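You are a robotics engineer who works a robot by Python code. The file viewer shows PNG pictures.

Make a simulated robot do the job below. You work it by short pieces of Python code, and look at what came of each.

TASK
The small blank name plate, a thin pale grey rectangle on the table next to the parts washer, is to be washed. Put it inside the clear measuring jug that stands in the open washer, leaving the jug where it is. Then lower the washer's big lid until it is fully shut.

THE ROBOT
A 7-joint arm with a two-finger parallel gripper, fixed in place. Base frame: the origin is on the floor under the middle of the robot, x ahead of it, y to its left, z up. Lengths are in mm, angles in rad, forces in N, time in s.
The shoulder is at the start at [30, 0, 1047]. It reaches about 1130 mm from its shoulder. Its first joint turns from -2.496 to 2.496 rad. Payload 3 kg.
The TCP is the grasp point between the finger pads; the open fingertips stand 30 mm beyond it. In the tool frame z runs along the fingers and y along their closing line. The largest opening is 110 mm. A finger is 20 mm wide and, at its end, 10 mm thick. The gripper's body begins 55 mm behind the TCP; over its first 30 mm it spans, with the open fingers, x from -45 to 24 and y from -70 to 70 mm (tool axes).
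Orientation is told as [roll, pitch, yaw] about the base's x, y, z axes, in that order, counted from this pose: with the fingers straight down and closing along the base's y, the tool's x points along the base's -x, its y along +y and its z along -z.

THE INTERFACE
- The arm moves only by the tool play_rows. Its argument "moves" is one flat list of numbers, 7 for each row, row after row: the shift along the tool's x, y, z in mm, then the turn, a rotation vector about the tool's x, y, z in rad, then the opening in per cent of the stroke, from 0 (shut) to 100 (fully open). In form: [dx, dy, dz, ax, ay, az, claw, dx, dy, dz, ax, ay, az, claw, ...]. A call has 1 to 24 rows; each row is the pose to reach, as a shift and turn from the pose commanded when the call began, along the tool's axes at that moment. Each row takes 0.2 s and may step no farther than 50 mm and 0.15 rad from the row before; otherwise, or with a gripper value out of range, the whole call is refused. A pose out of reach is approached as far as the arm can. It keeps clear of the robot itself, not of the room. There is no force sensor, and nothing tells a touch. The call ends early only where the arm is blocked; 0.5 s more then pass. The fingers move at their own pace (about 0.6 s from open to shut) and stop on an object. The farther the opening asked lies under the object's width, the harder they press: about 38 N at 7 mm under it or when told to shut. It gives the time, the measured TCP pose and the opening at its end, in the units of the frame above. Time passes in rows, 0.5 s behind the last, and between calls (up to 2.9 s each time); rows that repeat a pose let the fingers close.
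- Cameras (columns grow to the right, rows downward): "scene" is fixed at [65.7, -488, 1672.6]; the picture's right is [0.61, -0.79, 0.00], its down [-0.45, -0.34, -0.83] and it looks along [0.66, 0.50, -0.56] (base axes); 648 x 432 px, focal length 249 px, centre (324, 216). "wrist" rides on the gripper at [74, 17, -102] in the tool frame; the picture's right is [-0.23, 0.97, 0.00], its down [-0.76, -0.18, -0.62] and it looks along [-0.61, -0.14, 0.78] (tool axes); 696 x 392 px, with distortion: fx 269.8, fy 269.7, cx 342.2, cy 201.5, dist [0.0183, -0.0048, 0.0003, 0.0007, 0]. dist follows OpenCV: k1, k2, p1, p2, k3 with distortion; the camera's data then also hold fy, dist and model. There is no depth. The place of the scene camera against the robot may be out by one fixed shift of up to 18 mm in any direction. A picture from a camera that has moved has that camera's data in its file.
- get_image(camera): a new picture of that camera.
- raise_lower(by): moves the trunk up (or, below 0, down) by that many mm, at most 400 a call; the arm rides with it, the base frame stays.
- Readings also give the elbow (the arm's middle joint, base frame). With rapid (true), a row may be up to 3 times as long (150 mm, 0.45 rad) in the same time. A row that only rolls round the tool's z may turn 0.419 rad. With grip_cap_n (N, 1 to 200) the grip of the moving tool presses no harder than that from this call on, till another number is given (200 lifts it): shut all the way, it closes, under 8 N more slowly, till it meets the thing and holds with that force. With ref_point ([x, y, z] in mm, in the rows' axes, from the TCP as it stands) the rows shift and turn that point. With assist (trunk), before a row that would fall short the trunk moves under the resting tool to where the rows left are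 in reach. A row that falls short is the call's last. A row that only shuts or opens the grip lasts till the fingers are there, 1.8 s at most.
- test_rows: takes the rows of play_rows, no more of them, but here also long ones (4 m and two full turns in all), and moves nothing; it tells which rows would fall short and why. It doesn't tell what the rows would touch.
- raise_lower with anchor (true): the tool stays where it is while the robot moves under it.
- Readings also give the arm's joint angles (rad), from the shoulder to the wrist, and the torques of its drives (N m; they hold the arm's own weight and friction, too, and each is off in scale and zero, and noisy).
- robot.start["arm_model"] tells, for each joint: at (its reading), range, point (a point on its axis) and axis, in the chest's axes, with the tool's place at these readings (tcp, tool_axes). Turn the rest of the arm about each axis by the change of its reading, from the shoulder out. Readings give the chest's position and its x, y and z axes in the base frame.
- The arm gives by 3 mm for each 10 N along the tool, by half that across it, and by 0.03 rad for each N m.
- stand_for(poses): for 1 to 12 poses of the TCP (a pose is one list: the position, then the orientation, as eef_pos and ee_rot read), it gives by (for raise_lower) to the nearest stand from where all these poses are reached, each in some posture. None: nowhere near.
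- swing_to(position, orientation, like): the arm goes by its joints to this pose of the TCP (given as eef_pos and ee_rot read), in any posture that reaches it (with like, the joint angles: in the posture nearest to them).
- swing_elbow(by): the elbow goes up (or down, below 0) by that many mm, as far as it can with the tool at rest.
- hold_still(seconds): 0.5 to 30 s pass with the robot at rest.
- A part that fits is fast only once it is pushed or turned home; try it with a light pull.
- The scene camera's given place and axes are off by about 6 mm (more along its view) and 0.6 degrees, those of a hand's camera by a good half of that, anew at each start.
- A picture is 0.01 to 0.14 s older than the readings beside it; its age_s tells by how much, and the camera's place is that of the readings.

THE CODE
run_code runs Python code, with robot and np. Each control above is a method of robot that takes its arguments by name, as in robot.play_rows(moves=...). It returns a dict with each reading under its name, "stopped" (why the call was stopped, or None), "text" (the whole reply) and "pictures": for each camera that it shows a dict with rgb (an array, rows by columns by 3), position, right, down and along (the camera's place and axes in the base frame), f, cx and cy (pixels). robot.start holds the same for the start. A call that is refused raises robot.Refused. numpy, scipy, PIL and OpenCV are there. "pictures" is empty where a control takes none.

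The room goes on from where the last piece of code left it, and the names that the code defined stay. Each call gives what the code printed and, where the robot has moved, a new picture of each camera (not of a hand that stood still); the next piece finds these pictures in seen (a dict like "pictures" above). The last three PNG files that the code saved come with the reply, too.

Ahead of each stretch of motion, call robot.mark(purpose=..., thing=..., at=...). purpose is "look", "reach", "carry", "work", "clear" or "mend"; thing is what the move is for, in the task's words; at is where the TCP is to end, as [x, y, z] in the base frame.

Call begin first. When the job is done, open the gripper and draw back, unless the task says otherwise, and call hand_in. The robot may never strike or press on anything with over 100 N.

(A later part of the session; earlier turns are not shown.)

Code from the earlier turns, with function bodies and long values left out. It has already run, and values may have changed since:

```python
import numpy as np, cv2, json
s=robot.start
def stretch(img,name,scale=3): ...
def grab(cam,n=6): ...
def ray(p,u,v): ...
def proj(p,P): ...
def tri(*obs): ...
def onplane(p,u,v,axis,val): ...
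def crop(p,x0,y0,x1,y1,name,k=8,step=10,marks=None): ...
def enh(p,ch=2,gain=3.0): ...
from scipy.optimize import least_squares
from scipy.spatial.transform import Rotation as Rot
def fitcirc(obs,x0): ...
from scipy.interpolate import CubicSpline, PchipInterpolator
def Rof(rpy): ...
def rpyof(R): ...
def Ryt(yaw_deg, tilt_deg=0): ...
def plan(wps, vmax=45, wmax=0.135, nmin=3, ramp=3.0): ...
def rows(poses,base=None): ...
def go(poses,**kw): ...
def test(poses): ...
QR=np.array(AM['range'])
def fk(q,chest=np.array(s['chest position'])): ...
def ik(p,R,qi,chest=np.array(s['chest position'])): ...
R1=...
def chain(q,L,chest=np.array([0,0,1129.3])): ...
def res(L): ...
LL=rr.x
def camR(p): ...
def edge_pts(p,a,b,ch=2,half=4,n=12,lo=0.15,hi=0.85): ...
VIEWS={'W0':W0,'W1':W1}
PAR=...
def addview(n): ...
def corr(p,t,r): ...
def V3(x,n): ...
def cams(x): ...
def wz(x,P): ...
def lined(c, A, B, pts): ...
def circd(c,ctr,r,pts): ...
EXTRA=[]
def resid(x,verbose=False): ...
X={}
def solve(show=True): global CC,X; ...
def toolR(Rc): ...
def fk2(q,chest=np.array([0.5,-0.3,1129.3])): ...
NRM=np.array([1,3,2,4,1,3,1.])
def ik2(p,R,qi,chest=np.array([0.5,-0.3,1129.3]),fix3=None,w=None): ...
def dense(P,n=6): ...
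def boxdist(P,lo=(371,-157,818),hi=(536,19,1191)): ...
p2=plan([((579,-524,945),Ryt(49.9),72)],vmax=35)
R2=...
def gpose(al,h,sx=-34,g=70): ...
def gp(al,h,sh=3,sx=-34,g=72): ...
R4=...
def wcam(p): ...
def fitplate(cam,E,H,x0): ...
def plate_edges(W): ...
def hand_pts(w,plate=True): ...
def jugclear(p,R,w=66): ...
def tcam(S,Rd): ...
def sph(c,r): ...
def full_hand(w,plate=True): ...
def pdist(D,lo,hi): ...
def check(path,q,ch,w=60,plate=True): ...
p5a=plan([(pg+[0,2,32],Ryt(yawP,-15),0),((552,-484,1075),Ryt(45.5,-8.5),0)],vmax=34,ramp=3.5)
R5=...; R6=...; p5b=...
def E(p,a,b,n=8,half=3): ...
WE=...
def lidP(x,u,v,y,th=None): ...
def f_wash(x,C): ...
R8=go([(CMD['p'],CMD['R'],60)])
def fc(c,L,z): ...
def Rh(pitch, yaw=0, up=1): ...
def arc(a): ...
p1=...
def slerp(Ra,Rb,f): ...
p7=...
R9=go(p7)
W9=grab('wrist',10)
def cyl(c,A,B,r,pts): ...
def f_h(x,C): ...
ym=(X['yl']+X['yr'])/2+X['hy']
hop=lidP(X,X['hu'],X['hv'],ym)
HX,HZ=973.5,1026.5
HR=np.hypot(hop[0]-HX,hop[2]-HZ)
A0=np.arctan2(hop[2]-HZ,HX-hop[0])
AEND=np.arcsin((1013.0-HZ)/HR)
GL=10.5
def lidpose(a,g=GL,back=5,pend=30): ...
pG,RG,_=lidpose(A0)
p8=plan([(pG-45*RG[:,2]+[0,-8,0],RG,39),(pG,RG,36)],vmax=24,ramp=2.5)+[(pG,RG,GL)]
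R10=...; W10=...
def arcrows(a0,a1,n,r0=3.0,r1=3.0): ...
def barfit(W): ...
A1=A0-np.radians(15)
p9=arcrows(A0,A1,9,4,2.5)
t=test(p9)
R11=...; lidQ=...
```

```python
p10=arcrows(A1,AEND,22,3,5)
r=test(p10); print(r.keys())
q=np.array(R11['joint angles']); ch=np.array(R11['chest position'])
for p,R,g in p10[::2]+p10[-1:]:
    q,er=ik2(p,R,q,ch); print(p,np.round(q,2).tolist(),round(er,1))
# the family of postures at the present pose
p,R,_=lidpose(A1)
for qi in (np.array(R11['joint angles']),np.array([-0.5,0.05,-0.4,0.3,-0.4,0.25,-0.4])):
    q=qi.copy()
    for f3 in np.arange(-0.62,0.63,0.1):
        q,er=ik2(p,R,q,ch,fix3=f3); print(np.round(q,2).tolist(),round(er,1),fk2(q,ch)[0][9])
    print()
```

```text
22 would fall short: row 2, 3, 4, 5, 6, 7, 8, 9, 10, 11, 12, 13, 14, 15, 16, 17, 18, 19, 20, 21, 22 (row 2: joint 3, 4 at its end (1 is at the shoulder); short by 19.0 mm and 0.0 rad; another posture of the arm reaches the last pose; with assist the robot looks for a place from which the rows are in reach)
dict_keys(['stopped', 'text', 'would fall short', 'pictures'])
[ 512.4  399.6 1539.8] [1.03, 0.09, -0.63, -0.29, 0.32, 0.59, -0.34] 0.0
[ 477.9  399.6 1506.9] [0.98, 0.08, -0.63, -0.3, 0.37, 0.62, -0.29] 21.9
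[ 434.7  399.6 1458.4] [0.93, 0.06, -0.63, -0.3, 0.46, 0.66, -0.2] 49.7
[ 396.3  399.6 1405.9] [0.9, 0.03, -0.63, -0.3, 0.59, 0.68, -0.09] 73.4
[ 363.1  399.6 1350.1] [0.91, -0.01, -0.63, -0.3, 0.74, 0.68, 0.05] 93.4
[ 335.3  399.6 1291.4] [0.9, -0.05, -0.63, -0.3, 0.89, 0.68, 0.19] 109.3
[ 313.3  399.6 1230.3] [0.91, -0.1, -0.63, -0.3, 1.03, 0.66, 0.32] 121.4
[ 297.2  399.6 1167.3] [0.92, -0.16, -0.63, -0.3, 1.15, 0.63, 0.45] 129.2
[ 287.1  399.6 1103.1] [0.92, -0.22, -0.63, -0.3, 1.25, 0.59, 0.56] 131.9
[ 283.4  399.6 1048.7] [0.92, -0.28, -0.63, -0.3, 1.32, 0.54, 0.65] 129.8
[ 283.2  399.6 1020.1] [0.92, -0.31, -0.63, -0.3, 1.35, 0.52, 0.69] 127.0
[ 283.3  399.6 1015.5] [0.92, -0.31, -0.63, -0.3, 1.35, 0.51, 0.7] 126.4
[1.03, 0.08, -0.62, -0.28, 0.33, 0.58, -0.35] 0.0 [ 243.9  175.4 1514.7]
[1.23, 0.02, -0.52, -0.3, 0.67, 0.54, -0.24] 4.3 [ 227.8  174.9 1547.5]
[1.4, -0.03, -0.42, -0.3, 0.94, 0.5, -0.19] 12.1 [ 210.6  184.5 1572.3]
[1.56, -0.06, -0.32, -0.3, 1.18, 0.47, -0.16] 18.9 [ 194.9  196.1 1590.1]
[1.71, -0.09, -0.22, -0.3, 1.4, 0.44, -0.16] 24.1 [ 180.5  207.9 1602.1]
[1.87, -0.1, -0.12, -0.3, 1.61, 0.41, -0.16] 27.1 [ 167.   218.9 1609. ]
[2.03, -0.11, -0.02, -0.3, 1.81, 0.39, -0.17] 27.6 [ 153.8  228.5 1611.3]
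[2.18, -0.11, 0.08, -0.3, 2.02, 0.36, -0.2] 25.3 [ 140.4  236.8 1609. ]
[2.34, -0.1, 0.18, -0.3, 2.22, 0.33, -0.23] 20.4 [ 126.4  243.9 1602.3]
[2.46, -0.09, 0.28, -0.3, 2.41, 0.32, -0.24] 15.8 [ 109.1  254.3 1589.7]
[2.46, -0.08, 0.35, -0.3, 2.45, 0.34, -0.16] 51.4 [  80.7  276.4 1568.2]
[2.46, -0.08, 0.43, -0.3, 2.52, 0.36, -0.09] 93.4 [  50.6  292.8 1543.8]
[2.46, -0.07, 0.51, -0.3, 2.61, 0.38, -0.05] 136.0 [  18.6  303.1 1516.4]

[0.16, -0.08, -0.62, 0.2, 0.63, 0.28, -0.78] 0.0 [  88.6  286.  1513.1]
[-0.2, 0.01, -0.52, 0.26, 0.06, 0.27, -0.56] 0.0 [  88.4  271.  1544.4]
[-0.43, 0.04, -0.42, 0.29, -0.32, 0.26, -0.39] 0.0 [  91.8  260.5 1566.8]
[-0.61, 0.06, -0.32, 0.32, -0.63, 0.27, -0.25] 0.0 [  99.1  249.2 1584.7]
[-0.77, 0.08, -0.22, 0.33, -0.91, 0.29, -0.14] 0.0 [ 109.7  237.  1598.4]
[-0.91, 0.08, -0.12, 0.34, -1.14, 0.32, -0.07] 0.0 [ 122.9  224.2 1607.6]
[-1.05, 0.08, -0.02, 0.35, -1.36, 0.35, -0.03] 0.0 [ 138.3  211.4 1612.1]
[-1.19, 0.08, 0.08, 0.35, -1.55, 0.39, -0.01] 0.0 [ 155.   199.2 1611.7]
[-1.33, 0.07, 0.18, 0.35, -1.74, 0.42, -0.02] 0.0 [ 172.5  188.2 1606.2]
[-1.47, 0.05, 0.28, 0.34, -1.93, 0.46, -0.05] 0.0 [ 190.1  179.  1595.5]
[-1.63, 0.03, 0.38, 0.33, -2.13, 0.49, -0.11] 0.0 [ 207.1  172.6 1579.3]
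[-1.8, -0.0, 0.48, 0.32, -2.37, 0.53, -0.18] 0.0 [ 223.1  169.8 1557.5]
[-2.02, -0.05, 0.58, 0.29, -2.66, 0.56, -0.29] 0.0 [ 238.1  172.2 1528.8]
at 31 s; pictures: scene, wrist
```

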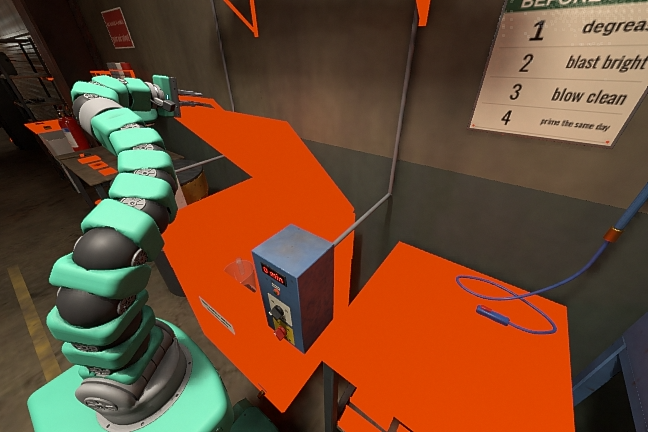

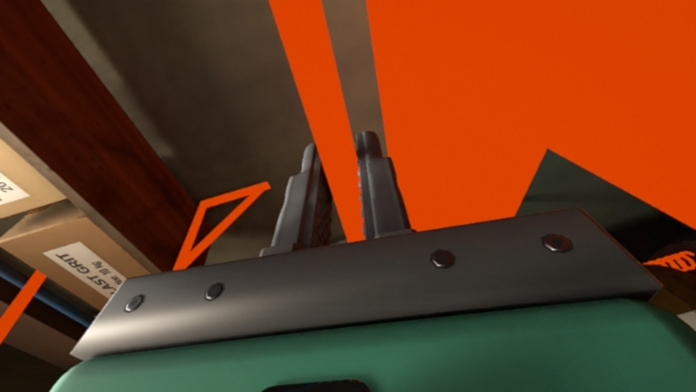

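```python
def lp(a,pitch,yaw=0,back=6,g=GL):
    R=Rh(pitch,yaw,-1); return (arc(a)-back*R[:,2],R,g)
q11=np.array(R11['joint angles'])
def mk(pend,yend,n=22,pw=1.0,r0=3,r1=5):
    k=np.arange(n)+0.5; w=np.minimum(1,np.minimum((k+0.2)/r0,(n-k+0.2)/r1)); f=np.cumsum(w)/w.sum()
    p0=5+25*(A0-A1)/(A0-AEND)
    return [lp(A1+(AEND-A1)*x,p0+(pend-p0)*(1-(1-x)**pw),yend*(1-(1-x)**pw),back=5) for x in f]
import time
t0=time.time()
for pend,yend,pw in ((60,0,1),(60,0,2),(80,0,1),(80,0,2),(80,0,3),(60,-25,2),(80,-25,2),(45,-35,2),(80,25,2)):
    path=mk(pend,yend,pw=pw); q=q11.copy(); o=[]
    for p,R,g in path[1::2]:
        q,er=ik2(p,R,q,ch); o.append(round(er))
    tx=robot.test_rows(moves=rows(path))['text']
    print(pend,yend,pw,o,np.round(q,2).tolist(),'|',tx[:150])
print(time.time()-t0)
```

```text
60 0 1 [5, 26, 44, 60, 73, 86, 97, 106, 111, 112, 111] [1.19, -0.2, -0.63, -0.3, 1.65, 0.46, 0.18] | would fall short: row 2, 3, 4, 5, 6, 7, 8, 9, 10, 11, 12, 13, 14, 15, 16, 17, 18, 19, 20, 21, 22 (row 2: joint 3, 4 at its end (1 is at the shoulder);
60 0 2 [0, 11, 23, 34, 46, 61, 78, 94, 105, 110, 111] [1.19, -0.2, -0.63, -0.3, 1.65, 0.46, 0.18] | would fall short: row 3, 4, 5, 6, 7, 8, 9, 10, 11, 12, 13, 14, 15, 16, 17, 18, 19, 20, 21, 22 (row 3: joint 3, 4 at its end (1 is at the shoulder); sh
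80 0 1 [3, 19, 33, 44, 52, 62, 72, 80, 84, 83, 81] [1.38, -0.18, -0.63, -0.3, 1.95, 0.44, -0.15] | would fall short: row 2, 3, 4, 5, 6, 7, 8, 9, 10, 11, 12, 13, 14, 15, 16, 17, 18, 19, 20, 21, 22 (row 2: joint 3, 4 at its end (1 is at the shoulder);
80 0 2 [0, 0, 0, 4, 11, 25, 43, 60, 73, 79, 81] [1.38, -0.18, -0.63, -0.3, 1.95, 0.44, -0.15] | would fall short: row 5, 6, 7, 8, 9, 10, 11, 12, 13, 14, 15, 16, 17, 18, 19, 20, 21, 22 (row 5: joint 4, 6 at its end (1 is at the shoulder); short by
80 0 3 [0, 0, 0, 0, 0, 10, 33, 56, 72, 79, 81] [1.38, -0.18, -0.63, -0.3, 1.95, 0.44, -0.15] | would fall short: row 12, 13, 14, 15, 16, 17, 18, 19, 20, 21, 22 (row 12: joint 3, 4 at its end (1 is at the shoulder); short by 32.0 mm and 0.035 rad
60 -25 2 [0, 0, 0, 4, 8, 10, 10, 19, 25, 27, 28] [1.14, -0.22, -0.63, -0.3, 1.69, 0.54, 0.25] | would fall short: row 6, 7, 8, 9, 10, 11, 12, 13, 14, 15, 16, 17, 18, 19, 20, 21, 22 (row 6: joint 4, 6 at its end (1 is at the shoulder); short by 23
80 -25 2 [0, 0, 0, 0, 0, 0, 0, 0, 0, 4, 5] [1.28, -0.2, -0.63, -0.3, 1.89, 0.52, -0.03] | would fall short: row 19, 20, 21, 22 (row 19: joint 3, 4 at its end (1 is at the shoulder); short by 25.0 mm and 0.0 rad; another posture of the arm r
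45 -35 2 [0, 0, 7, 13, 18, 19, 13, 4, 5, 4, 3] [1.05, -0.26, -0.63, -0.3, 1.61, 0.58, 0.47] | would fall short: row 5, 6, 7, 8, 9, 10, 11, 12, 13, 14, 15, 16, 17, 18, 19, 20, 21, 22 (row 5: joint 3, 4, 6 at its end (1 is at the shoulder); short
80 25 2 [0, 12, 24, 38, 56, 80, 105, 127, 144, 151, 153] [1.55, -0.18, -0.63, -0.3, 2.19, 0.34, -0.49] | would fall short: row 2, 3, 4, 5, 6, 7, 8, 9, 10, 11, 12, 13, 14, 15, 16, 17, 18, 19, 20, 21, 22 (row 2: joint 3, 4 at its end (1 is at the shoulder);
10.537863969802856
at 31 s; pictures: scene, wrist
```

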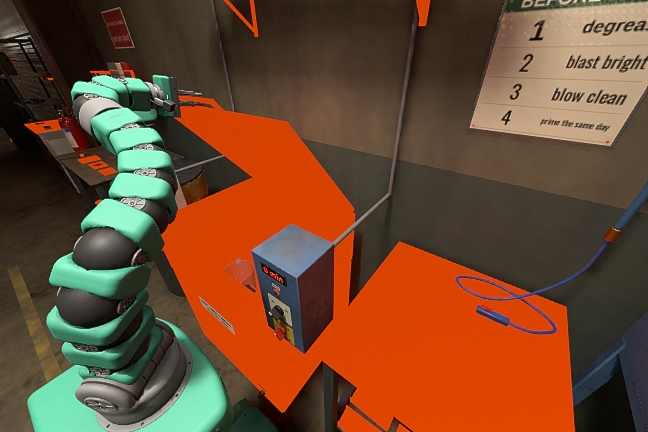

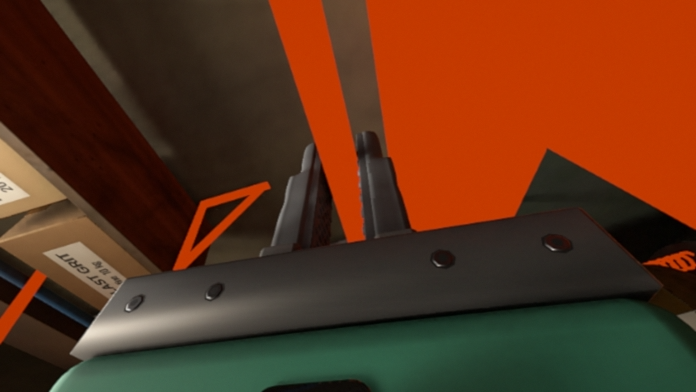

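```python
def ik3(p,R,qi,chest,m=0.03,w=np.array([1,1,1,1,1,1,1.])):
    lo=QR[:,0]+m; hi=QR[:,1]-m
    def res(q):
        P,Rr=fk2(q,chest); return np.r_[P[-1]-p,300*Rot.from_matrix(Rr.T@R).as_rotvec(),0.3*(q-qi)*w]
    r=least_squares(res,np.clip(qi,lo+1e-4,hi-1e-4),bounds=(lo,hi),max_nfev=40); return r.x,np.linalg.norm(r.fun[:6])
p,R,_=lidpose(A1); q=q11.copy(); QD={}
for D in range(0,200,15):
    q,er=ik2(p,R,q,ch-[0,0,D]); QD[D]=q.copy(); print(D,np.round(q,2).tolist(),round(er,1))
for D in (90,135):
    for pend,yend,pw in ((30,0,1),(45,0,1),(60,0,1),(45,-20,1),(60,-20,1),(60,-30,1)):
        path=mk(pend,yend,pw=pw); q=QD[D].copy(); o=[]
        for p_,R_,g in path[1::2]:
            q,er=ik3(p_,R_,q,ch-[0,0,D]); o.append(round(er))
        print(D,pend,yend,pw,o,np.round(q,2).tolist())
for D in (200,300,400):
    for pend,yend in ((30,0),(45,0),(60,0),(45,-20),(60,-20)):
        p_,R_,g=lp(AEND,pend,yend); q,er=ik3(p_,R_,np.array([0.9,-0.1,-0.6,-0.28,1.3,0.5,0.4]),ch-[0,0,D]); print('end',D,pend,yend,np.round(q,2).tolist(),round(er))
```

```text
0 [1.0, 0.09, -0.63, -0.28, 0.3, 0.58, -0.36] 0.0
15 [0.97, 0.09, -0.61, -0.27, 0.33, 0.58, -0.38] 0.0
30 [0.93, 0.08, -0.58, -0.25, 0.35, 0.57, -0.41] 0.0
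45 [0.9, 0.08, -0.56, -0.23, 0.38, 0.56, -0.44] 0.0
60 [0.87, 0.07, -0.54, -0.21, 0.41, 0.55, -0.47] 0.0
75 [0.83, 0.06, -0.52, -0.19, 0.44, 0.54, -0.5] 0.0
90 [0.79, 0.04, -0.5, -0.16, 0.47, 0.52, -0.55] 0.0
105 [0.74, 0.02, -0.48, -0.11, 0.52, 0.49, -0.6] 0.0
120 [0.84, -0.06, -0.45, -0.05, 0.79, 0.44, -0.7] 0.0
135 [1.05, -0.11, -0.39, -0.04, 1.07, 0.43, -0.77] 0.0
150 [1.22, -0.15, -0.33, -0.04, 1.29, 0.43, -0.84] 0.0
165 [1.39, -0.18, -0.27, -0.02, 1.48, 0.43, -0.91] 0.0
180 [1.58, -0.2, -0.19, -0.0, 1.68, 0.45, -0.98] 0.0
195 [1.85, -0.23, -0.08, 0.02, 1.93, 0.47, -1.05] 0.0
90 30 0 1 [0, 12, 43, 71, 95, 113, 124, 133, 142, 144, 145] [0.92, -0.24, -0.6, -0.27, 1.37, 0.57, 0.46]
90 45 0 1 [0, 7, 34, 59, 80, 96, 105, 116, 127, 132, 133] [1.02, -0.18, -0.6, -0.27, 1.51, 0.55, 0.25]
90 60 0 1 [0, 2, 25, 45, 63, 77, 85, 96, 107, 113, 114] [1.13, -0.14, -0.6, -0.27, 1.68, 0.53, 0.05]
90 45 -20 1 [0, 1, 25, 45, 63, 75, 79, 73, 68, 67, 66] [1.01, -0.2, -0.6, -0.27, 1.56, 0.61, 0.31]
90 60 -20 1 [0, 0, 15, 32, 46, 56, 59, 53, 51, 51, 51] [1.1, -0.16, -0.6, -0.27, 1.69, 0.59, 0.13]
90 60 -30 1 [0, 0, 11, 26, 39, 48, 50, 42, 25, 21, 20] [1.09, -0.18, -0.6, -0.27, 1.7, 0.62, 0.15]
135 30 0 1 [0, 0, 25, 54, 81, 103, 118, 126, 135, 140, 141] [0.9, -0.19, -0.6, -0.27, 1.32, 0.6, 0.38]
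135 45 0 1 [0, 0, 15, 41, 64, 84, 98, 105, 116, 123, 125] [0.99, -0.13, -0.6, -0.27, 1.45, 0.59, 0.21]
135 60 0 1 [0, 0, 5, 27, 46, 63, 75, 82, 94, 101, 103] [1.1, -0.09, -0.6, -0.27, 1.62, 0.57, 0.04]
135 45 -20 1 [0, 0, 0, 5, 31, 56, 80, 100, 65, 61, 61] [0.98, -0.16, -0.6, -0.27, 1.49, 0.64, 0.27]
135 60 -20 1 [0, 0, 0, 0, 0, 0, 0, 0, 0, 0, 0] [-0.77, 0.1, -0.59, 0.36, 0.51, 0.44, -0.42]
135 60 -30 1 [0, 0, 0, 0, 3, 23, 47, 69, 31, 18, 12] [1.07, -0.14, -0.6, -0.27, 1.64, 0.65, 0.14]
end 200 30 0 [0.85, -0.11, -0.6, -0.27, 1.21, 0.65, 0.28] 131
end 200 45 0 [0.92, -0.06, -0.6, -0.27, 1.34, 0.64, 0.15] 109
end 200 60 0 [1.02, -0.02, -0.6, -0.27, 1.51, 0.62, 0.04] 83
end 200 45 -20 [0.99, -0.12, -0.58, -0.27, 1.45, 0.65, 0.21] 58
end 200 60 -20 [1.06, -0.08, -0.57, -0.27, 1.6, 0.65, 0.08] 32
end 300 30 0 [0.87, -0.05, -0.56, -0.27, 1.15, 0.65, 0.11] 116
end 300 45 0 [0.92, -0.01, -0.53, -0.27, 1.35, 0.65, 0.04] 86
end 300 60 0 [0.98, 0.02, -0.54, -0.27, 1.51, 0.65, -0.01] 53
end 300 45 -20 [1.29, -0.14, -0.3, -0.27, 1.89, 0.65, 0.03] 55
end 300 60 -20 [1.37, -0.12, -0.3, -0.27, 2.07, 0.65, -0.09] 25
end 400 30 0 [1.05, -0.06, -0.35, -0.27, 1.49, 0.65, -0.04] 90
end 400 45 0 [1.09, -0.03, -0.35, -0.27, 1.67, 0.65, -0.09] 54
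end 400 60 0 [1.14, -0.0, -0.36, -0.27, 1.82, 0.65, -0.11] 17
end 400 45 -20 [2.11, -0.1, 0.28, -0.27, 2.83, 0.6, -0.3] 2
end 400 60 -20 [2.07, -0.12, 0.17, -0.23, 2.83, 0.65, -0.41] 5
at 31 s; pictures: none, as the robot has not moved
```

```python
import datetime; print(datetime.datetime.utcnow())
a1,d2,b1,d3,c1,d4,e1,d6,f_=LL
SEQ=[(2,-1,0,a1),(1,1,1,d2),(1,1,1,d2),(1,1,1,b1),(0,1,2,d3),(0,1,2,c1),(1,1,3,d4),(1,1,3,d4),(1,1,3,d4),(1,1,3,e1*.3),(2,1,4,e1*.7),(1,1,5,d6),(1,1,5,d6),(1,1,5,f_*.2),(2,1,6,f_*.8)]
from math import sin,cos
def fkj(q,chest):
    R=np.eye(3);p=chest+np.array([29.7,0,-83.5]);A=np.zeros((15,3));P=np.zeros((15,3))
    for i,(ax,sg,j,l) in enumerate(SEQ):
        A[i]=R[:,ax]*sg;P[i]=p;c,sn=cos(sg*q[j]),sin(sg*q[j])
        M=np.array([[1,0,0],[0,c,-sn],[0,sn,c]]) if ax==0 else np.array([[c,0,sn],[0,1,0],[-sn,0,c]]) if ax==1 else np.array([[c,-sn,0],[sn,c,0],[0,0,1]])
        R=R@M;p=p+R[:,2]*l
    return p,R,np.c_[np.cross(A,p-P),300*A].T@GM
GM=np.zeros((15,7))
for i,sq in enumerate(SEQ): GM[i,sq[2]]=1
def emu(path,q,chest,w=np.ones(7),kc=0.0,sub=2,start=None):
    q=np.array(q,float); p0,R0_,_=fkj(q,chest); out=[]; qm=QR.mean(1)
    for p,R,g in path:
        rv=Rot.from_matrix(R0_.T@R).as_rotvec()
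        for k in range(1,sub+1):
            pt=p0+(p-p0)*k/sub; Rt=R0_@cv2.Rodrigues(rv*k/sub)[0]
            for it in range(3):
                pc_,Rc,J=fkj(q,chest); er=np.r_[pt-pc_,300*cv2.Rodrigues(Rt@Rc.T)[0].ravel()]
                free=np.ones(7)
                for _ in range(3):
                    Jw=J*(free/w); Ji=Jw.T@np.linalg.inv(Jw@Jw.T+100*np.eye(6)); dq=Ji@er
                    if it==0 and kc: z=kc*(qm-q)*w*free; dq=dq+z-Ji@(Jw@z)
                    dq=dq*free/w
                    hit=((q<=QR[:,0]+1e-6)&(dq<0))|((q>=QR[:,1]-1e-6)&(dq>0))
                    if not hit.any(): break
                    free[hit]=0
                q=np.clip(q+dq*min(1,0.2/(abs(dq).max()+1e-9)),QR[:,0],QR[:,1])
        p0,R0_=p,R; pc_,Rc,J=fkj(q,chest); out.append((q.copy(),np.linalg.norm(np.r_[p-pc_,300*cv2.Rodrigues(R@Rc.T)[0].ravel()])))
    return out
SEG=[(s,p1,R1),(R1,p2,R2),(R4,p5a,R5),(R5,p5b,R6),(R8,p7,R9),(R9,p8,R10),(R10,p9,R11)]
for nm,w,kc in (('unit',np.ones(7),0),('unit c',np.ones(7),0.01),('sqrt',np.sqrt(NRM),0),('nrm',NRM,0)):
    print(nm)
    for a_,path,b_ in SEG:
        o=emu(path,a_['joint angles'],np.array(b_['chest position']),w,kc); print('  ',np.round(o[-1][0],2).tolist(),np.round(b_['joint angles'],2).tolist())
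```

```text
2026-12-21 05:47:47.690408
unit
Traceback (most recent call last):
  File "code41", line 38, in <module>
    o=emu(path,a_['joint angles'],np.array(b_['chest position']),w,kc); print('  ',np.round(o[-1][0],2).tolist(),np.round(b_['joint angles'],2).tolist())
  File "code41", line 17, in emu
    for p,R,g in path:
                 ^^^^
TypeError: 'int' object is not iterable
at 31 s; pictures: none, as the robot has not moved
```

```python
SEG=SEG[1:]
for nm,w,kc in (('unit',np.ones(7),0),('unit c',np.ones(7),0.01),('sqrt',np.sqrt(NRM),0),('nrm',NRM,0)):
    print(nm)
    for a_,path,b_ in SEG:
        o=emu(path,a_['joint angles'],np.array(b_['chest position']),w,kc); print('  ',np.round(o[-1][0],2).tolist(),np.round(b_['joint angles'],2).tolist())
```

```text
unit
   [0.44, 0.57, 0.23, -0.08, 0.06, 0.58, -1.75] [0.44, 0.56, 0.22, -0.06, 0.04, 0.57, -1.75]
   [0.78, 0.38, 0.02, 0.13, 0.13, 0.5, -1.62] [0.77, 0.38, 0.03, 0.13, 0.13, 0.5, -1.63]
   [0.13, 0.2, -0.49, 0.32, 0.91, 0.55, 0.13] [0.02, 0.22, -0.4, 0.34, 0.79, 0.53, 0.13]
   [0.13, -0.02, -0.48, 0.19, 0.27, 0.26, -0.81] [0.03, -0.0, -0.45, 0.21, 0.13, 0.26, -0.76]
   [-0.15, 0.26, -0.34, -0.03, -0.58, 0.41, -0.75] [-0.15, 0.26, -0.34, -0.03, -0.57, 0.41, -0.76]
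   [1.0, 0.09, -0.63, -0.28, 0.3, 0.58, -0.36] [0.99, 0.1, -0.63, -0.29, 0.27, 0.59, -0.37]
unit c
   [0.46, 0.56, 0.21, -0.06, 0.04, 0.57, -1.75] [0.44, 0.56, 0.22, -0.06, 0.04, 0.57, -1.75]
   [0.75, 0.38, 0.04, 0.13, 0.11, 0.5, -1.63] [0.77, 0.38, 0.03, 0.13, 0.13, 0.5, -1.63]
   [-0.04, 0.22, -0.35, 0.35, 0.71, 0.52, 0.15] [0.02, 0.22, -0.4, 0.34, 0.79, 0.53, 0.13]
   [0.0, 0.0, -0.44, 0.21, 0.09, 0.26, -0.75] [0.03, -0.0, -0.45, 0.21, 0.13, 0.26, -0.76]
   [-0.16, 0.25, -0.33, -0.01, -0.57, 0.4, -0.73] [-0.15, 0.26, -0.34, -0.03, -0.57, 0.41, -0.76]
   [-0.27, 0.02, -0.49, 0.27, -0.06, 0.26, -0.51] [0.99, 0.1, -0.63, -0.29, 0.27, 0.59, -0.37]
sqrt
   [0.47, 0.55, 0.2, -0.05, 0.03, 0.56, -1.74] [0.44, 0.56, 0.22, -0.06, 0.04, 0.57, -1.75]
   [0.73, 0.38, 0.05, 0.13, 0.1, 0.5, -1.63] [0.77, 0.38, 0.03, 0.13, 0.13, 0.5, -1.63]
   [0.05, 0.21, -0.42, 0.33, 0.82, 0.54, 0.14] [0.02, 0.22, -0.4, 0.34, 0.79, 0.53, 0.13]
   [0.05, -0.0, -0.46, 0.2, 0.15, 0.26, -0.77] [0.03, -0.0, -0.45, 0.21, 0.13, 0.26, -0.76]
   [-0.15, 0.26, -0.34, -0.02, -0.58, 0.41, -0.75] [-0.15, 0.26, -0.34, -0.03, -0.57, 0.41, -0.76]
   [1.0, 0.09, -0.63, -0.28, 0.3, 0.58, -0.36] [0.99, 0.1, -0.63, -0.29, 0.27, 0.59, -0.37]
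nrm
   [0.52, 0.53, 0.17, -0.02, 0.01, 0.54, -1.72] [0.44, 0.56, 0.22, -0.06, 0.04, 0.57, -1.75]
   [0.54, 0.38, 0.18, 0.11, 0.0, 0.51, -1.67] [0.77, 0.38, 0.03, 0.13, 0.13, 0.5, -1.63]
   [-0.05, 0.22, -0.34, 0.35, 0.7, 0.52, 0.15] [0.02, 0.22, -0.4, 0.34, 0.79, 0.53, 0.13]
   [-0.1, 0.02, -0.41, 0.22, -0.06, 0.26, -0.69] [0.03, -0.0, -0.45, 0.21, 0.13, 0.26, -0.76]
   [-0.19, 0.25, -0.32, 0.01, -0.58, 0.39, -0.72] [-0.15, 0.26, -0.34, -0.03, -0.57, 0.41, -0.76]
   [1.0, 0.09, -0.63, -0.28, 0.3, 0.58, -0.36] [0.99, 0.1, -0.63, -0.29, 0.27, 0.59, -0.37]
at 31 s; pictures: none, as the robot has not moved
```

```python
PI0=5+25*(A0-A1)/(A0-AEND)
KN=np.array([0,0.12,0.3,0.6,1.0])
def prof(v,n=24):
    pi=PchipInterpolator(KN,np.r_[PI0,v[:4]]); ya=PchipInterpolator(KN,np.r_[0,v[4:]])
    ff=np.linspace(0,1,200); ds=np.maximum(np.diff(ff)*(A1-AEND)*HR/40,np.hypot(np.diff(pi(ff)),np.diff(ya(ff)))/7.0); c=np.r_[0,np.cumsum(ds)]
    n=int(np.ceil(c[-1])); f=np.interp(np.arange(1,n+1)/n*c[-1],c,ff)
    return [lp(A1+(AEND-A1)*x,float(pi(x)),float(ya(x)),back=5) for x in f], np.hypot(np.diff(pi(ff)),np.diff(ya(ff))).sum()
def score(v,vars_=((np.ones(7),0.004),)):
    path,rot=prof(v); worst=0; j4=[]
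    for w,kc in vars_:
        o=emu(path,q11,ch,w,kc); worst=max(worst,max(e for _,e in o)); j4.append(o[-1][0][3])
    return worst,min(j4),rot
rng=np.random.default_rng(0); RES=[]; t0=time.time()
while time.time()-t0<50:
    v=np.array([rng.uniform(15,60),rng.uniform(30,85),rng.uniform(35,85),rng.uniform(35,60),rng.uniform(-25,10),rng.uniform(-28,25),rng.uniform(-25,25),rng.uniform(-15,10)])
    RES.append((v,)+score(v))
ok=[r for r in RES if r[1]<1 and r[2]>0.2]; print(len(RES),len(ok))
for r in sorted(ok,key=lambda r:r[3])[:25]: print(r[0].round(0),round(r[1],2),round(r[2],2),round(r[3]))
```

```text
716 105
[ 50.  45.  53.  55.  -6. -15.  -8.  -6.] 0.39 0.51 64
[ 52.  66.  64.  59. -11.  -7.  -7.  -2.] 0.05 0.54 66
[ 34.  64.  63.  54.   3. -11. -11.  -2.] 0.18 0.54 71
[ 45.  45.  45.  37.  -5. -17.  -4.   4.] 0.06 0.59 71
[ 43.  46.  54.  47.  -4. -24. -13. -12.] 0.04 0.48 75
[ 49.  57.  61.  55. -10.  11.  11.   8.] 0.73 0.6 75
[47. 69. 69. 56. -5. -1.  1.  7.] 0.06 0.6 75
[ 41.  72.  63.  60.  -4.  -6. -10.   1.] 0.03 0.55 84
[ 30.  66.  63.  42.  -9.  -9. -13. -13.] 0.04 0.47 85
[ 16.  58.  56.  54. -18. -21. -19.   1.] 0.62 0.57 85
[ 34.  64.  53.  58.  -5. -12.   9.   3.] 0.39 0.57 85
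[ 47.  39.  55.  58.  -5.   3. -15.  -2.] 0.33 0.54 87
[57. 49. 44. 45.  1.  2. 16. -1.] 0.04 0.56 87
[ 45.  52.  45.  59. -12. -21.   2. -10.] 0.63 0.48 91
[ 47.  54.  57.  40.  -6. -17.   6.   9.] 0.01 0.63 91
[ 46.  62.  72.  48.  -9. -13. -14.   2.] 0.5 0.58 91
[ 48.  50.  46.  47. -11.  -2.  22.   1.] 0.04 0.57 93
[ 56.  46.  56.  49. -13.  -4.   5. -14.] 0.67 0.47 95
[57. 43. 37. 52.  4. -5. 10.  3.] 0.08 0.58 98
[ 22.  74.  67.  59. -12.  -5. -11.   5.] 0.14 0.58 98
[ 22.  68.  60.  38. -11.  -7.   4.   4.] 0.27 0.59 99
[ 46.  42.  68.  40. -11. -11. -13.   4.] 0.07 0.59 99
[ 49.  74.  64.  48. -11.   1. -10. -10.] 0.05 0.49 100
[ 54.  47.  56.  54.   4. -21. -10.   5.] 0.48 0.59 100
[ 41.  73.  78.  57.   2. -10.   4.   5.] 0.05 0.59 100
at 31 s; pictures: none, as the robot has not moved
```

```python
VARS=((np.ones(7),0.0),(np.ones(7),0.005),(np.ones(7),0.012),(np.sqrt(NRM),0.0),(np.array([1.5,1,1,1,1,1,1]),0.003),(np.array([0.7,1,1,1,1,1,1]),0.003))
def liddist(D,p,R):
    b=p+5*R[:,2]; th=np.arctan2(b[2]-HZ,HX-b[0])+(X['lth']-A0)
    u=-(D[:,0]-HX)*np.cos(th)+(D[:,2]-HZ)*np.sin(th); v=(D[:,0]-HX)*np.sin(th)+(D[:,2]-HZ)*np.cos(th)
    return pdist(np.c_[u,D[:,1],v],(0,22,-25),(633,777,0))
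for v in ([50,58,58,55,0,0,0,0],[50,58,56,50,-6,-6,-3,0],[48,56,55,50,-8,-10,-5,0],[52,60,55,45,-8,-8,-4,0],[45,55,52,45,-12,-14,-6,0],[55,62,55,45,0,0,0,0],[42,52,50,45,-15,-18,-8,0]):
    v=np.array(v,float); path,rot=prof(v)
    sc_=[(round(score(v,(va,))[0],1),round(score(v,(va,))[1],2)) for va in VARS]
    print(v,len(path),[(float(a_),float(b_)) for a_,b_ in sc_],robot.test_rows(moves=rows(path[:24]))['text'][:90])
v=np.array([48,56,55,50,-8,-10,-5,0.]); path,_=prof(v); H=full_hand(16,False)
for (q,er),(p,R,g) in zip(emu(path,q11,ch,np.ones(7),0.005),path):
    P=fk2(q,ch)[0]; print(p,np.round(q,2).tolist(),round(er,1),'arm-lid %.0f hand-lid %.0f box %.0f elbow'%(liddist(dense(P[:-1]),p,R),liddist(H@R.T+p,p,R),boxdist(P)),P[9])
```

```text
[50. 58. 58. 55.  0.  0.  0.  0.] 19 [(116.6, -0.3), (116.6, -0.3), (116.6, -0.3), (116.6, -0.3), (116.6, -0.3), (116.6, -0.3)] every row is in reach
[50. 58. 56. 50. -6. -6. -3.  0.] 19 [(0.9, 0.56), (0.8, 0.56), (0.5, 0.56), (0.2, 0.56), (121.0, -0.3), (0.0, 0.56)] every row is in reach
[ 48.  56.  55.  50.  -8. -10.  -5.   0.] 19 [(2.0, 0.56), (0.8, 0.56), (0.2, 0.56), (0.2, 0.56), (121.0, -0.3), (0.1, 0.56)] every row is in reach
[52. 60. 55. 45. -8. -8. -4.  0.] 20 [(4.5, 0.56), (3.3, 0.56), (1.8, 0.56), (0.7, 0.56), (124.3, -0.3), (0.1, 0.56)] every row is in reach
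[ 45.  55.  52.  45. -12. -14.  -6.   0.] 19 [(9.5, 0.56), (5.9, 0.56), (2.1, 0.56), (0.0, 0.56), (124.3, -0.3), (0.1, 0.56)] every row is in reach
[55. 62. 55. 45.  0.  0.  0.  0.] 20 [(124.3, -0.3), (124.3, -0.3), (124.3, -0.3), (0.0, 0.56), (124.3, -0.3), (0.0, 0.56)] every row is in reach
[ 42.  52.  50.  45. -15. -18.  -8.   0.] 19 [(17.0, 0.56), (11.1, 0.56), (4.9, 0.56), (0.1, 0.56), (124.3, -0.3), (0.0, 0.56)] every row is in reach
[ 511.   399.8 1538.9] [0.86, 0.1, -0.6, -0.24, 0.36, 0.6, -0.41] 0.0 arm-lid 204 hand-lid 22 box 322 elbow [ 237.3  187.3 1524.1]
[ 503.9  399.9 1532.8] [0.74, 0.1, -0.57, -0.2, 0.44, 0.61, -0.47] 0.0 arm-lid 208 hand-lid 22 box 332 elbow [ 226.5  198.7 1539.6]
[ 496.5  400.  1526.2] [0.61, 0.08, -0.54, -0.14, 0.53, 0.61, -0.54] 0.0 arm-lid 210 hand-lid 23 box 337 elbow [ 209.9  213.4 1555.2]
[ 488.4  400.1 1518.4] [0.33, 0.08, -0.5, -0.04, 0.45, 0.6, -0.65] 0.8 arm-lid 212 hand-lid 25 box 335 elbow [ 186.8  235.  1567.5]
[ 478.   400.3 1508. ] [0.07, 0.16, -0.45, -0.05, 0.19, 0.67, -0.67] 0.0 arm-lid 213 hand-lid 27 box 312 elbow [ 208.8  242.  1566.3]
[ 456.4  400.4 1484.6] [0.04, 0.15, -0.44, -0.03, 0.27, 0.68, -0.66] 0.0 arm-lid 212 hand-lid 24 box 317 elbow [ 197.1  246.4 1570.7]
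[ 431.5  400.5 1454.7] [0.07, 0.09, -0.47, 0.03, 0.46, 0.65, -0.67] 0.0 arm-lid 209 hand-lid 23 box 333 elbow [ 162.7  253.7 1572.3]
[ 408.3  400.5 1423.3] [0.01, 0.04, -0.5, 0.11, 0.57, 0.6, -0.72] 0.0 arm-lid 207 hand-lid 22 box 339 elbow [ 121.4  267.3 1564.6]
[ 386.8  400.5 1390.5] [-0.08, 0.0, -0.53, 0.17, 0.66, 0.56, -0.76] 0.0 arm-lid 205 hand-lid 22 box 342 elbow [  82.7  278.6 1548.1]
[ 367.1  400.4 1356.5] [-0.19, -0.02, -0.57, 0.23, 0.73, 0.52, -0.79] 0.0 arm-lid 204 hand-lid 21 box 342 elbow [  50.7  284.9 1527.9]
[ 349.5  400.3 1321.5] [-0.31, -0.03, -0.62, 0.28, 0.81, 0.48, -0.81] 0.0 arm-lid 203 hand-lid 21 box 342 elbow [  24.2  287.3 1505.6]
[ 333.8  400.2 1285.5] [-0.5, -0.02, -0.63, 0.34, 0.79, 0.44, -0.79] 0.0 arm-lid 202 hand-lid 21 box 342 elbow [   4.5  285.3 1492.1]
[ 320.3  400.1 1248.6] [-0.67, 0.0, -0.63, 0.39, 0.77, 0.39, -0.75] 0.0 arm-lid 201 hand-lid 21 box 342 elbow [ -10.   284.6 1479.1]
[ 308.8  400.  1211.1] [-0.82, 0.03, -0.63, 0.43, 0.77, 0.35, -0.71] 0.0 arm-lid 199 hand-lid 22 box 341 elbow [ -21.1  286.6 1463.6]
[ 299.5  399.9 1172.9] [-0.94, 0.05, -0.63, 0.47, 0.79, 0.3, -0.68] 0.0 arm-lid 198 hand-lid 22 box 340 elbow [ -29.9  291.1 1445.2]
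[ 292.4  399.8 1134.3] [-1.03, 0.08, -0.63, 0.5, 0.82, 0.26, -0.65] 0.0 arm-lid 196 hand-lid 22 box 339 elbow [ -36.7  298.3 1423.9]
[ 287.5  399.8 1095.3] [-1.11, 0.11, -0.62, 0.53, 0.86, 0.21, -0.61] 0.0 arm-lid 195 hand-lid 22 box 339 elbow [ -41.2  307.8 1400.4]
[ 284.9  399.7 1056.1] [-1.17, 0.14, -0.61, 0.55, 0.89, 0.17, -0.57] 0.0 arm-lid 193 hand-lid 23 box 338 elbow [ -43.   319.4 1374.6]
[ 284.4  399.6 1016.8] [-1.2, 0.18, -0.61, 0.56, 0.92, 0.13, -0.53] 0.0 arm-lid 192 hand-lid 23 box 337 elbow [ -42.9  331.7 1345.4]
at 31 s; pictures: scene, wrist
```

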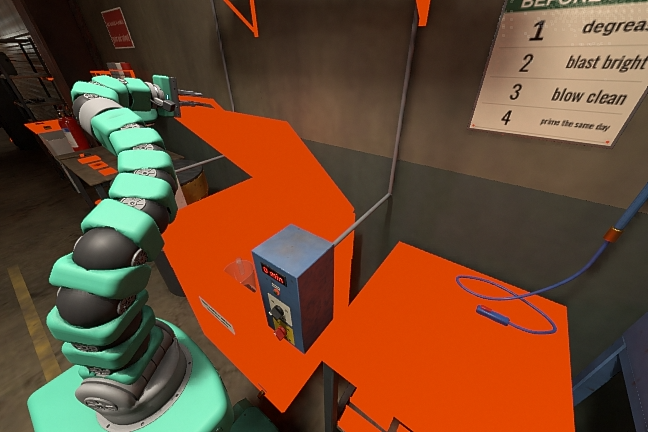

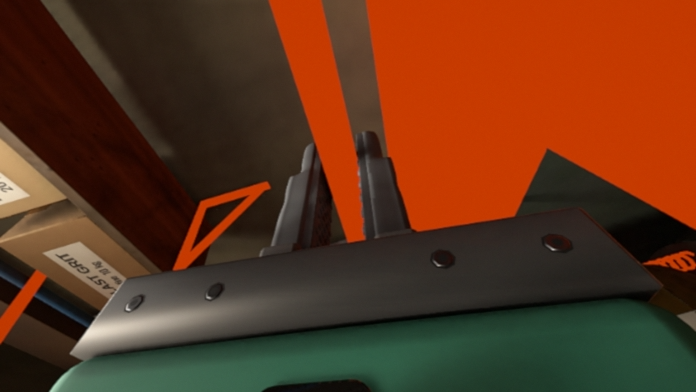

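```python
def stage1(v,fend=0.36,n=None):
    kn=np.array([0,0.07,0.18,fend]); pi=PchipInterpolator(kn,np.r_[PI0,v[:3]]); ya=PchipInterpolator(kn,np.r_[0,v[3:]])
    ff=np.linspace(0,fend,200); ds=np.hypot(np.diff(ff)*(A1-AEND)*HR/34,np.hypot(np.diff(pi(ff)),np.diff(ya(ff)))/6.0); c=np.r_[0,np.cumsum(ds)]
    n=3
    while True:
        k=np.arange(n)+0.5; w=np.minimum(1,np.minimum(k+0.3,n-k+0.3)/2.2)
        if w.sum()>=c[-1]: break
        n+=1
    f=np.interp(np.cumsum(w)/w.sum()*c[-1],c,ff)
    return [lp(A1+(AEND-A1)*x,float(pi(x)),float(ya(x)),back=5) for x in f], np.hypot(np.diff(pi(ff)),np.diff(ya(ff))).sum()
VARS2=[(np.array([1.6,1,1,1,1,1,1]),0.0,0),(np.ones(7),0.0,8),(np.ones(7),0.004,-8),(np.array([1.3,1,1,1,1,1,1]),0.0,12),(np.sqrt(NRM),0.0,0),(np.array([0.7,1,1,1,1,1,1]),0.003,0)]
def score1(v):
    path,rot=stage1(v); worst=0;j4=[]
    for w,kc,dz in VARS2:
        o=emu(path,q11,ch+[0,0,dz],w,kc); worst=max(worst,max(e for _,e in o)); j4.append(o[-1][0][3])
        if j4[-1]<0.03: break
    return worst,min(j4),rot,len(path)
RES=[]; t0=time.time()
while time.time()-t0<70:
    v=np.array([rng.uniform(15,55),rng.uniform(35,70),rng.uniform(45,70),rng.uniform(-20,10),rng.uniform(-22,20),rng.uniform(-15,20)])
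    RES.append((v,)+score1(v))
ok=[r for r in RES if r[1]<2 and r[2]>0.03]; print(len(RES),len(ok))
for r in sorted(ok,key=lambda r:r[3])[:25]: print(r[0].round(0),round(r[1],2),round(r[2],2),round(r[3]),r[4])
```

```text
745 13
[38. 69. 64.  5.  2.  6.] 0.63 0.28 65 16
[48. 64. 61.  9. -5. -1.] 0.19 0.26 65 16
[41. 68. 65.  6. -3. -7.] 0.71 0.21 67 16
[ 52.  64.  57.   4.  -5. -15.] 1.69 0.19 71 16
[32. 68. 67.  8.  5. -6.] 0.32 0.12 71 16
[28. 62. 50.  4. -3.  9.] 1.33 0.35 71 16
[37. 69. 56.  3.  3. -2.] 1.98 0.24 73 17
[ 52.  54.  66.   6. -14. -10.] 1.61 0.19 74 17
[45. 69. 59.  4.  7. 19.] 0.79 0.35 75 17
[ 53.  59.  59.   9. -12.   0.] 0.12 0.31 78 18
[48. 69. 50.  6.  3.  1.] 0.1 0.29 79 18
[22. 69. 47. -3.  4. -3.] 0.81 0.27 83 18
[ 54.  48.  66.  10. -14. -12.] 0.06 0.11 86 19
at 31 s; pictures: none, as the robot has not moved
```

```python
for v in ([48,64,61,9,-5,-1],[38,69,64,5,2,6],[45,66,60,0,0,0],[45,67,58,4,0,0],[45,66,58,6,-2,0],[42,68,56,5,1,0],[46,64,58,7,-3,0],[40,70,60,0,0,0]):
    v=np.array(v,float); path,rot=stage1(v); o=[]
    for w,kc,dz in VARS2+[(np.array([2.,1,1,1,1,1,1]),0.0,0),(np.ones(7),0.0,20)]:
        em=emu(path,q11,ch+[0,0,dz],w,kc); o.append((float(round(max(e for _,e in em),1)),float(round(em[-1][0][3],2))))
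    print(v,len(path),o,robot.test_rows(moves=rows(path))['text'][:110])
v=np.array([45,67,58,4,0,0.]); path,_=stage1(v)
for (q,er),(p,R,g) in zip(emu(path,q11,ch,np.ones(7),0.004),path):
    P=fk2(q,ch)[0]; print(p,round(np.degrees(np.arcsin(-R[2,2]))),np.round(q,2).tolist(),round(er,1),'arm-lid %.0f hand-lid %.0f'%(liddist(dense(P[:-1]),p,R),liddist(H@R.T+p,p,R)),P[9],P[:,2].max().round())
```

```text
[48. 64. 61.  9. -5. -1.] 16 [(0.1, 0.27), (0.0, 0.27), (0.1, 0.28), (0.2, 0.26), (0.0, 0.27), (0.0, 0.28), (0.8, 0.26), (1.4, 0.26)] every row is in reach
[38. 69. 64.  5.  2.  6.] 16 [(0.4, 0.29), (0.0, 0.29), (0.1, 0.3), (0.5, 0.28), (0.0, 0.29), (0.0, 0.3), (51.4, 0.26), (1.8, 0.28)] every row is in reach
[45. 66. 60.  0.  0.  0.] 16 [(18.1, 0.27), (0.1, 0.27), (0.1, 0.28), (3.7, 0.26), (0.0, 0.27), (0.0, 0.28), (4.5, -0.27), (0.2, 0.26)] every row is in reach
[45. 67. 58.  4.  0.  0.] 16 [(0.4, 0.28), (0.0, 0.28), (0.0, 0.29), (0.3, 0.27), (0.1, 0.28), (0.0, 0.29), (9.8, -0.3), (0.8, 0.27)] every row is in reach
[45. 66. 58.  6. -2.  0.] 16 [(2.3, 0.29), (0.0, 0.29), (0.1, 0.3), (0.0, 0.28), (0.0, 0.29), (0.0, 0.3), (65.7, 0.22), (1.2, 0.28)] every row is in reach
[42. 68. 56.  5.  1.  0.] 17 [(0.9, 0.27), (0.0, 0.28), (0.0, 0.29), (0.3, 0.27), (0.0, 0.27), (0.0, 0.29), (28.3, 0.26), (1.3, 0.26)] every row is in reach
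[46. 64. 58.  7. -3.  0.] 16 [(0.4, 0.28), (0.0, 0.28), (0.1, 0.29), (0.5, 0.27), (0.0, 0.28), (0.0, 0.29), (24.6, 0.27), (1.3, 0.27)] every row is in reach
[40. 70. 60.  0.  0.  0.] 16 [(20.3, 0.3), (0.0, 0.3), (0.6, 0.31), (0.9, 0.29), (0.1, 0.3), (0.0, 0.31), (4.7, -0.3), (0.3, 0.29)] every row is in reach
[ 516.6  399.6 1543.6] 13 [0.96, 0.1, -0.63, -0.27, 0.3, 0.59, -0.38] 0.0 arm-lid 201 hand-lid 22 [ 245.2  177.  1513.4] 1587.0
[ 513.2  399.5 1540.9] 17 [0.89, 0.11, -0.61, -0.26, 0.36, 0.59, -0.42] 0.0 arm-lid 204 hand-lid 22 [ 244.1  177.3 1522.4] 1602.0
[ 509.   399.5 1537.4] 23 [0.8, 0.12, -0.58, -0.23, 0.42, 0.6, -0.47] 0.0 arm-lid 207 hand-lid 22 [ 243.   178.2 1533.5] 1620.0
[ 504.6  399.4 1533.7] 29 [0.71, 0.13, -0.56, -0.21, 0.49, 0.61, -0.51] 0.0 arm-lid 209 hand-lid 23 [ 241.8  179.8 1544.6] 1638.0
[ 499.9  399.3 1529.5] 34 [0.62, 0.13, -0.53, -0.18, 0.54, 0.62, -0.55] 0.0 arm-lid 212 hand-lid 24 [ 239.9  182.1 1555.7] 1654.0
[ 494.6  399.3 1524.5] 40 [0.53, 0.13, -0.5, -0.14, 0.59, 0.62, -0.59] 0.0 arm-lid 213 hand-lid 25 [ 236.4  185.7 1566.6] 1668.0
[ 487.9  399.3 1518.1] 45 [0.44, 0.13, -0.47, -0.1, 0.63, 0.63, -0.64] 0.0 arm-lid 214 hand-lid 28 [ 229.7  191.6 1577.2] 1680.0
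[ 480.4  399.3 1510.5] 51 [0.28, 0.12, -0.43, -0.04, 0.61, 0.62, -0.72] 0.0 arm-lid 214 hand-lid 26 [ 215.2  203.9 1588.8] 1689.0
[ 472.7  399.4 1502.3] 56 [0.1, 0.16, -0.39, -0.04, 0.47, 0.67, -0.7] 0.0 arm-lid 212 hand-lid 24 [ 230.8  208.3 1588.5] 1695.0
[ 464.1  399.5 1492.9] 62 [-0.08, 0.18, -0.34, -0.01, 0.36, 0.68, -0.73] 0.0 arm-lid 210 hand-lid 23 [ 229.3  218.4 1594.9] 1699.0
[ 452.3  399.6 1479.5] 66 [-0.25, 0.18, -0.28, 0.03, 0.27, 0.68, -0.76] 0.0 arm-lid 207 hand-lid 23 [ 220.9  227.2 1602.1] 1698.0
[ 432.3  399.6 1455.1] 67 [-0.27, 0.13, -0.3, 0.11, 0.34, 0.62, -0.78] 0.0 arm-lid 206 hand-lid 22 [ 183.9  230.2 1607.8] 1680.0
[ 412.9  399.6 1429.2] 66 [-0.31, 0.09, -0.33, 0.18, 0.39, 0.57, -0.81] 0.0 arm-lid 205 hand-lid 22 [ 145.7  235.6 1605.4] 1661.0
[ 396.6  399.6 1405.6] 63 [-0.37, 0.05, -0.36, 0.23, 0.43, 0.51, -0.82] 0.0 arm-lid 205 hand-lid 22 [ 108.9  242.2 1596.3] 1637.0
[ 386.3  399.6 1389.5] 60 [-0.41, 0.03, -0.4, 0.27, 0.46, 0.47, -0.83] 0.0 arm-lid 206 hand-lid 22 [  80.7  247.5 1585.2] 1617.0
[ 382.4  399.6 1383.3] 58 [-0.44, 0.02, -0.41, 0.29, 0.47, 0.46, -0.82] 0.0 arm-lid 207 hand-lid 22 [  69.   249.7 1579.6] 1608.0
at 31 s; pictures: scene, wrist
```

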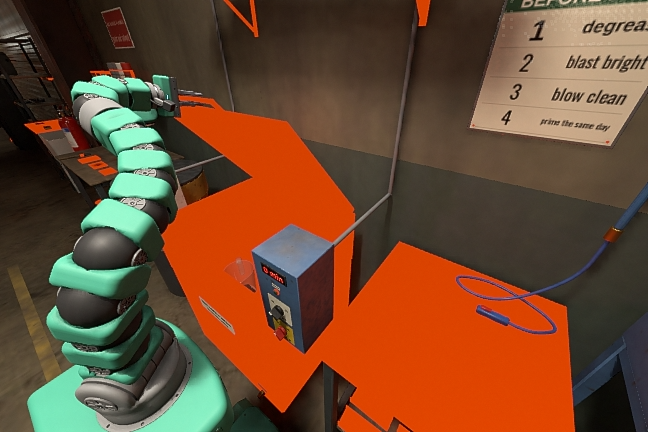

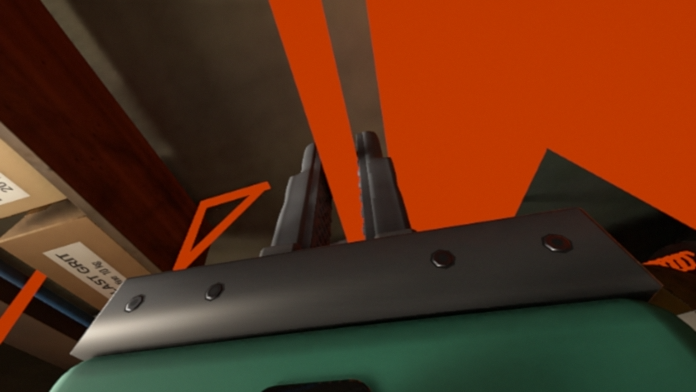

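```python
p10,_=stage1(np.array([48,64,61,9,-5,-1.]))
t=test(p10)
if 'every row' in t['text']:
    robot.mark(purpose="work",thing="washer's lid",at=[float(v) for v in lidpose(AEND)[0]])
    R12=go(p10); W12=grab('wrist',6); S12=grab('scene',6)
    A2=A1+(AEND-A1)*0.36; th=X['lth']-(A0-A2); print(np.degrees(th))
    crop(S12,90,90,380,300,'a.png',k=5,step=10,marks=proj(CC['S'],[lidQ(u,v,y,th) for u in (0,X['lL']) for v in (0,X['lt']) for y in (X['yr'],X['yl'])]))
    crop(W12,150,0,560,280,'b.png',k=3,step=20)
```

```text
16 every row is in reach
t: 34.4
eef_pos: [387.3, 399.5, 1380.9]
ee_rot: [-0.499, 0.017, 1.562]
width: 15.5
joint angles: [-0.539, 0.056, -0.326, 0.281, 0.283, 0.475, -0.763]
joint torques: [-1.5, -27.17, 7.48, -11.29, -0.88, 3.77, 0.07]
elbow: [93.7, 241.7, 1594.6]
joints allow a turn about the tool's z of: [4.014, -2.443]
trunk travel left (down, up): [-430.0, 60.0]
chest position: [2.1, 1.8, 1132.5]
chest axes: [[1.0, 0.0, -0.0013], [0.0, 1.0, -0.0006], [0.0013, 0.0006, 1.0]]
cmd [ 382.616  399.719 1383.396] [-0.506  0.015  1.562] stopped None
32.03713704549521
at 34 s; pictures: scene, wrist, a.png, b.png
```

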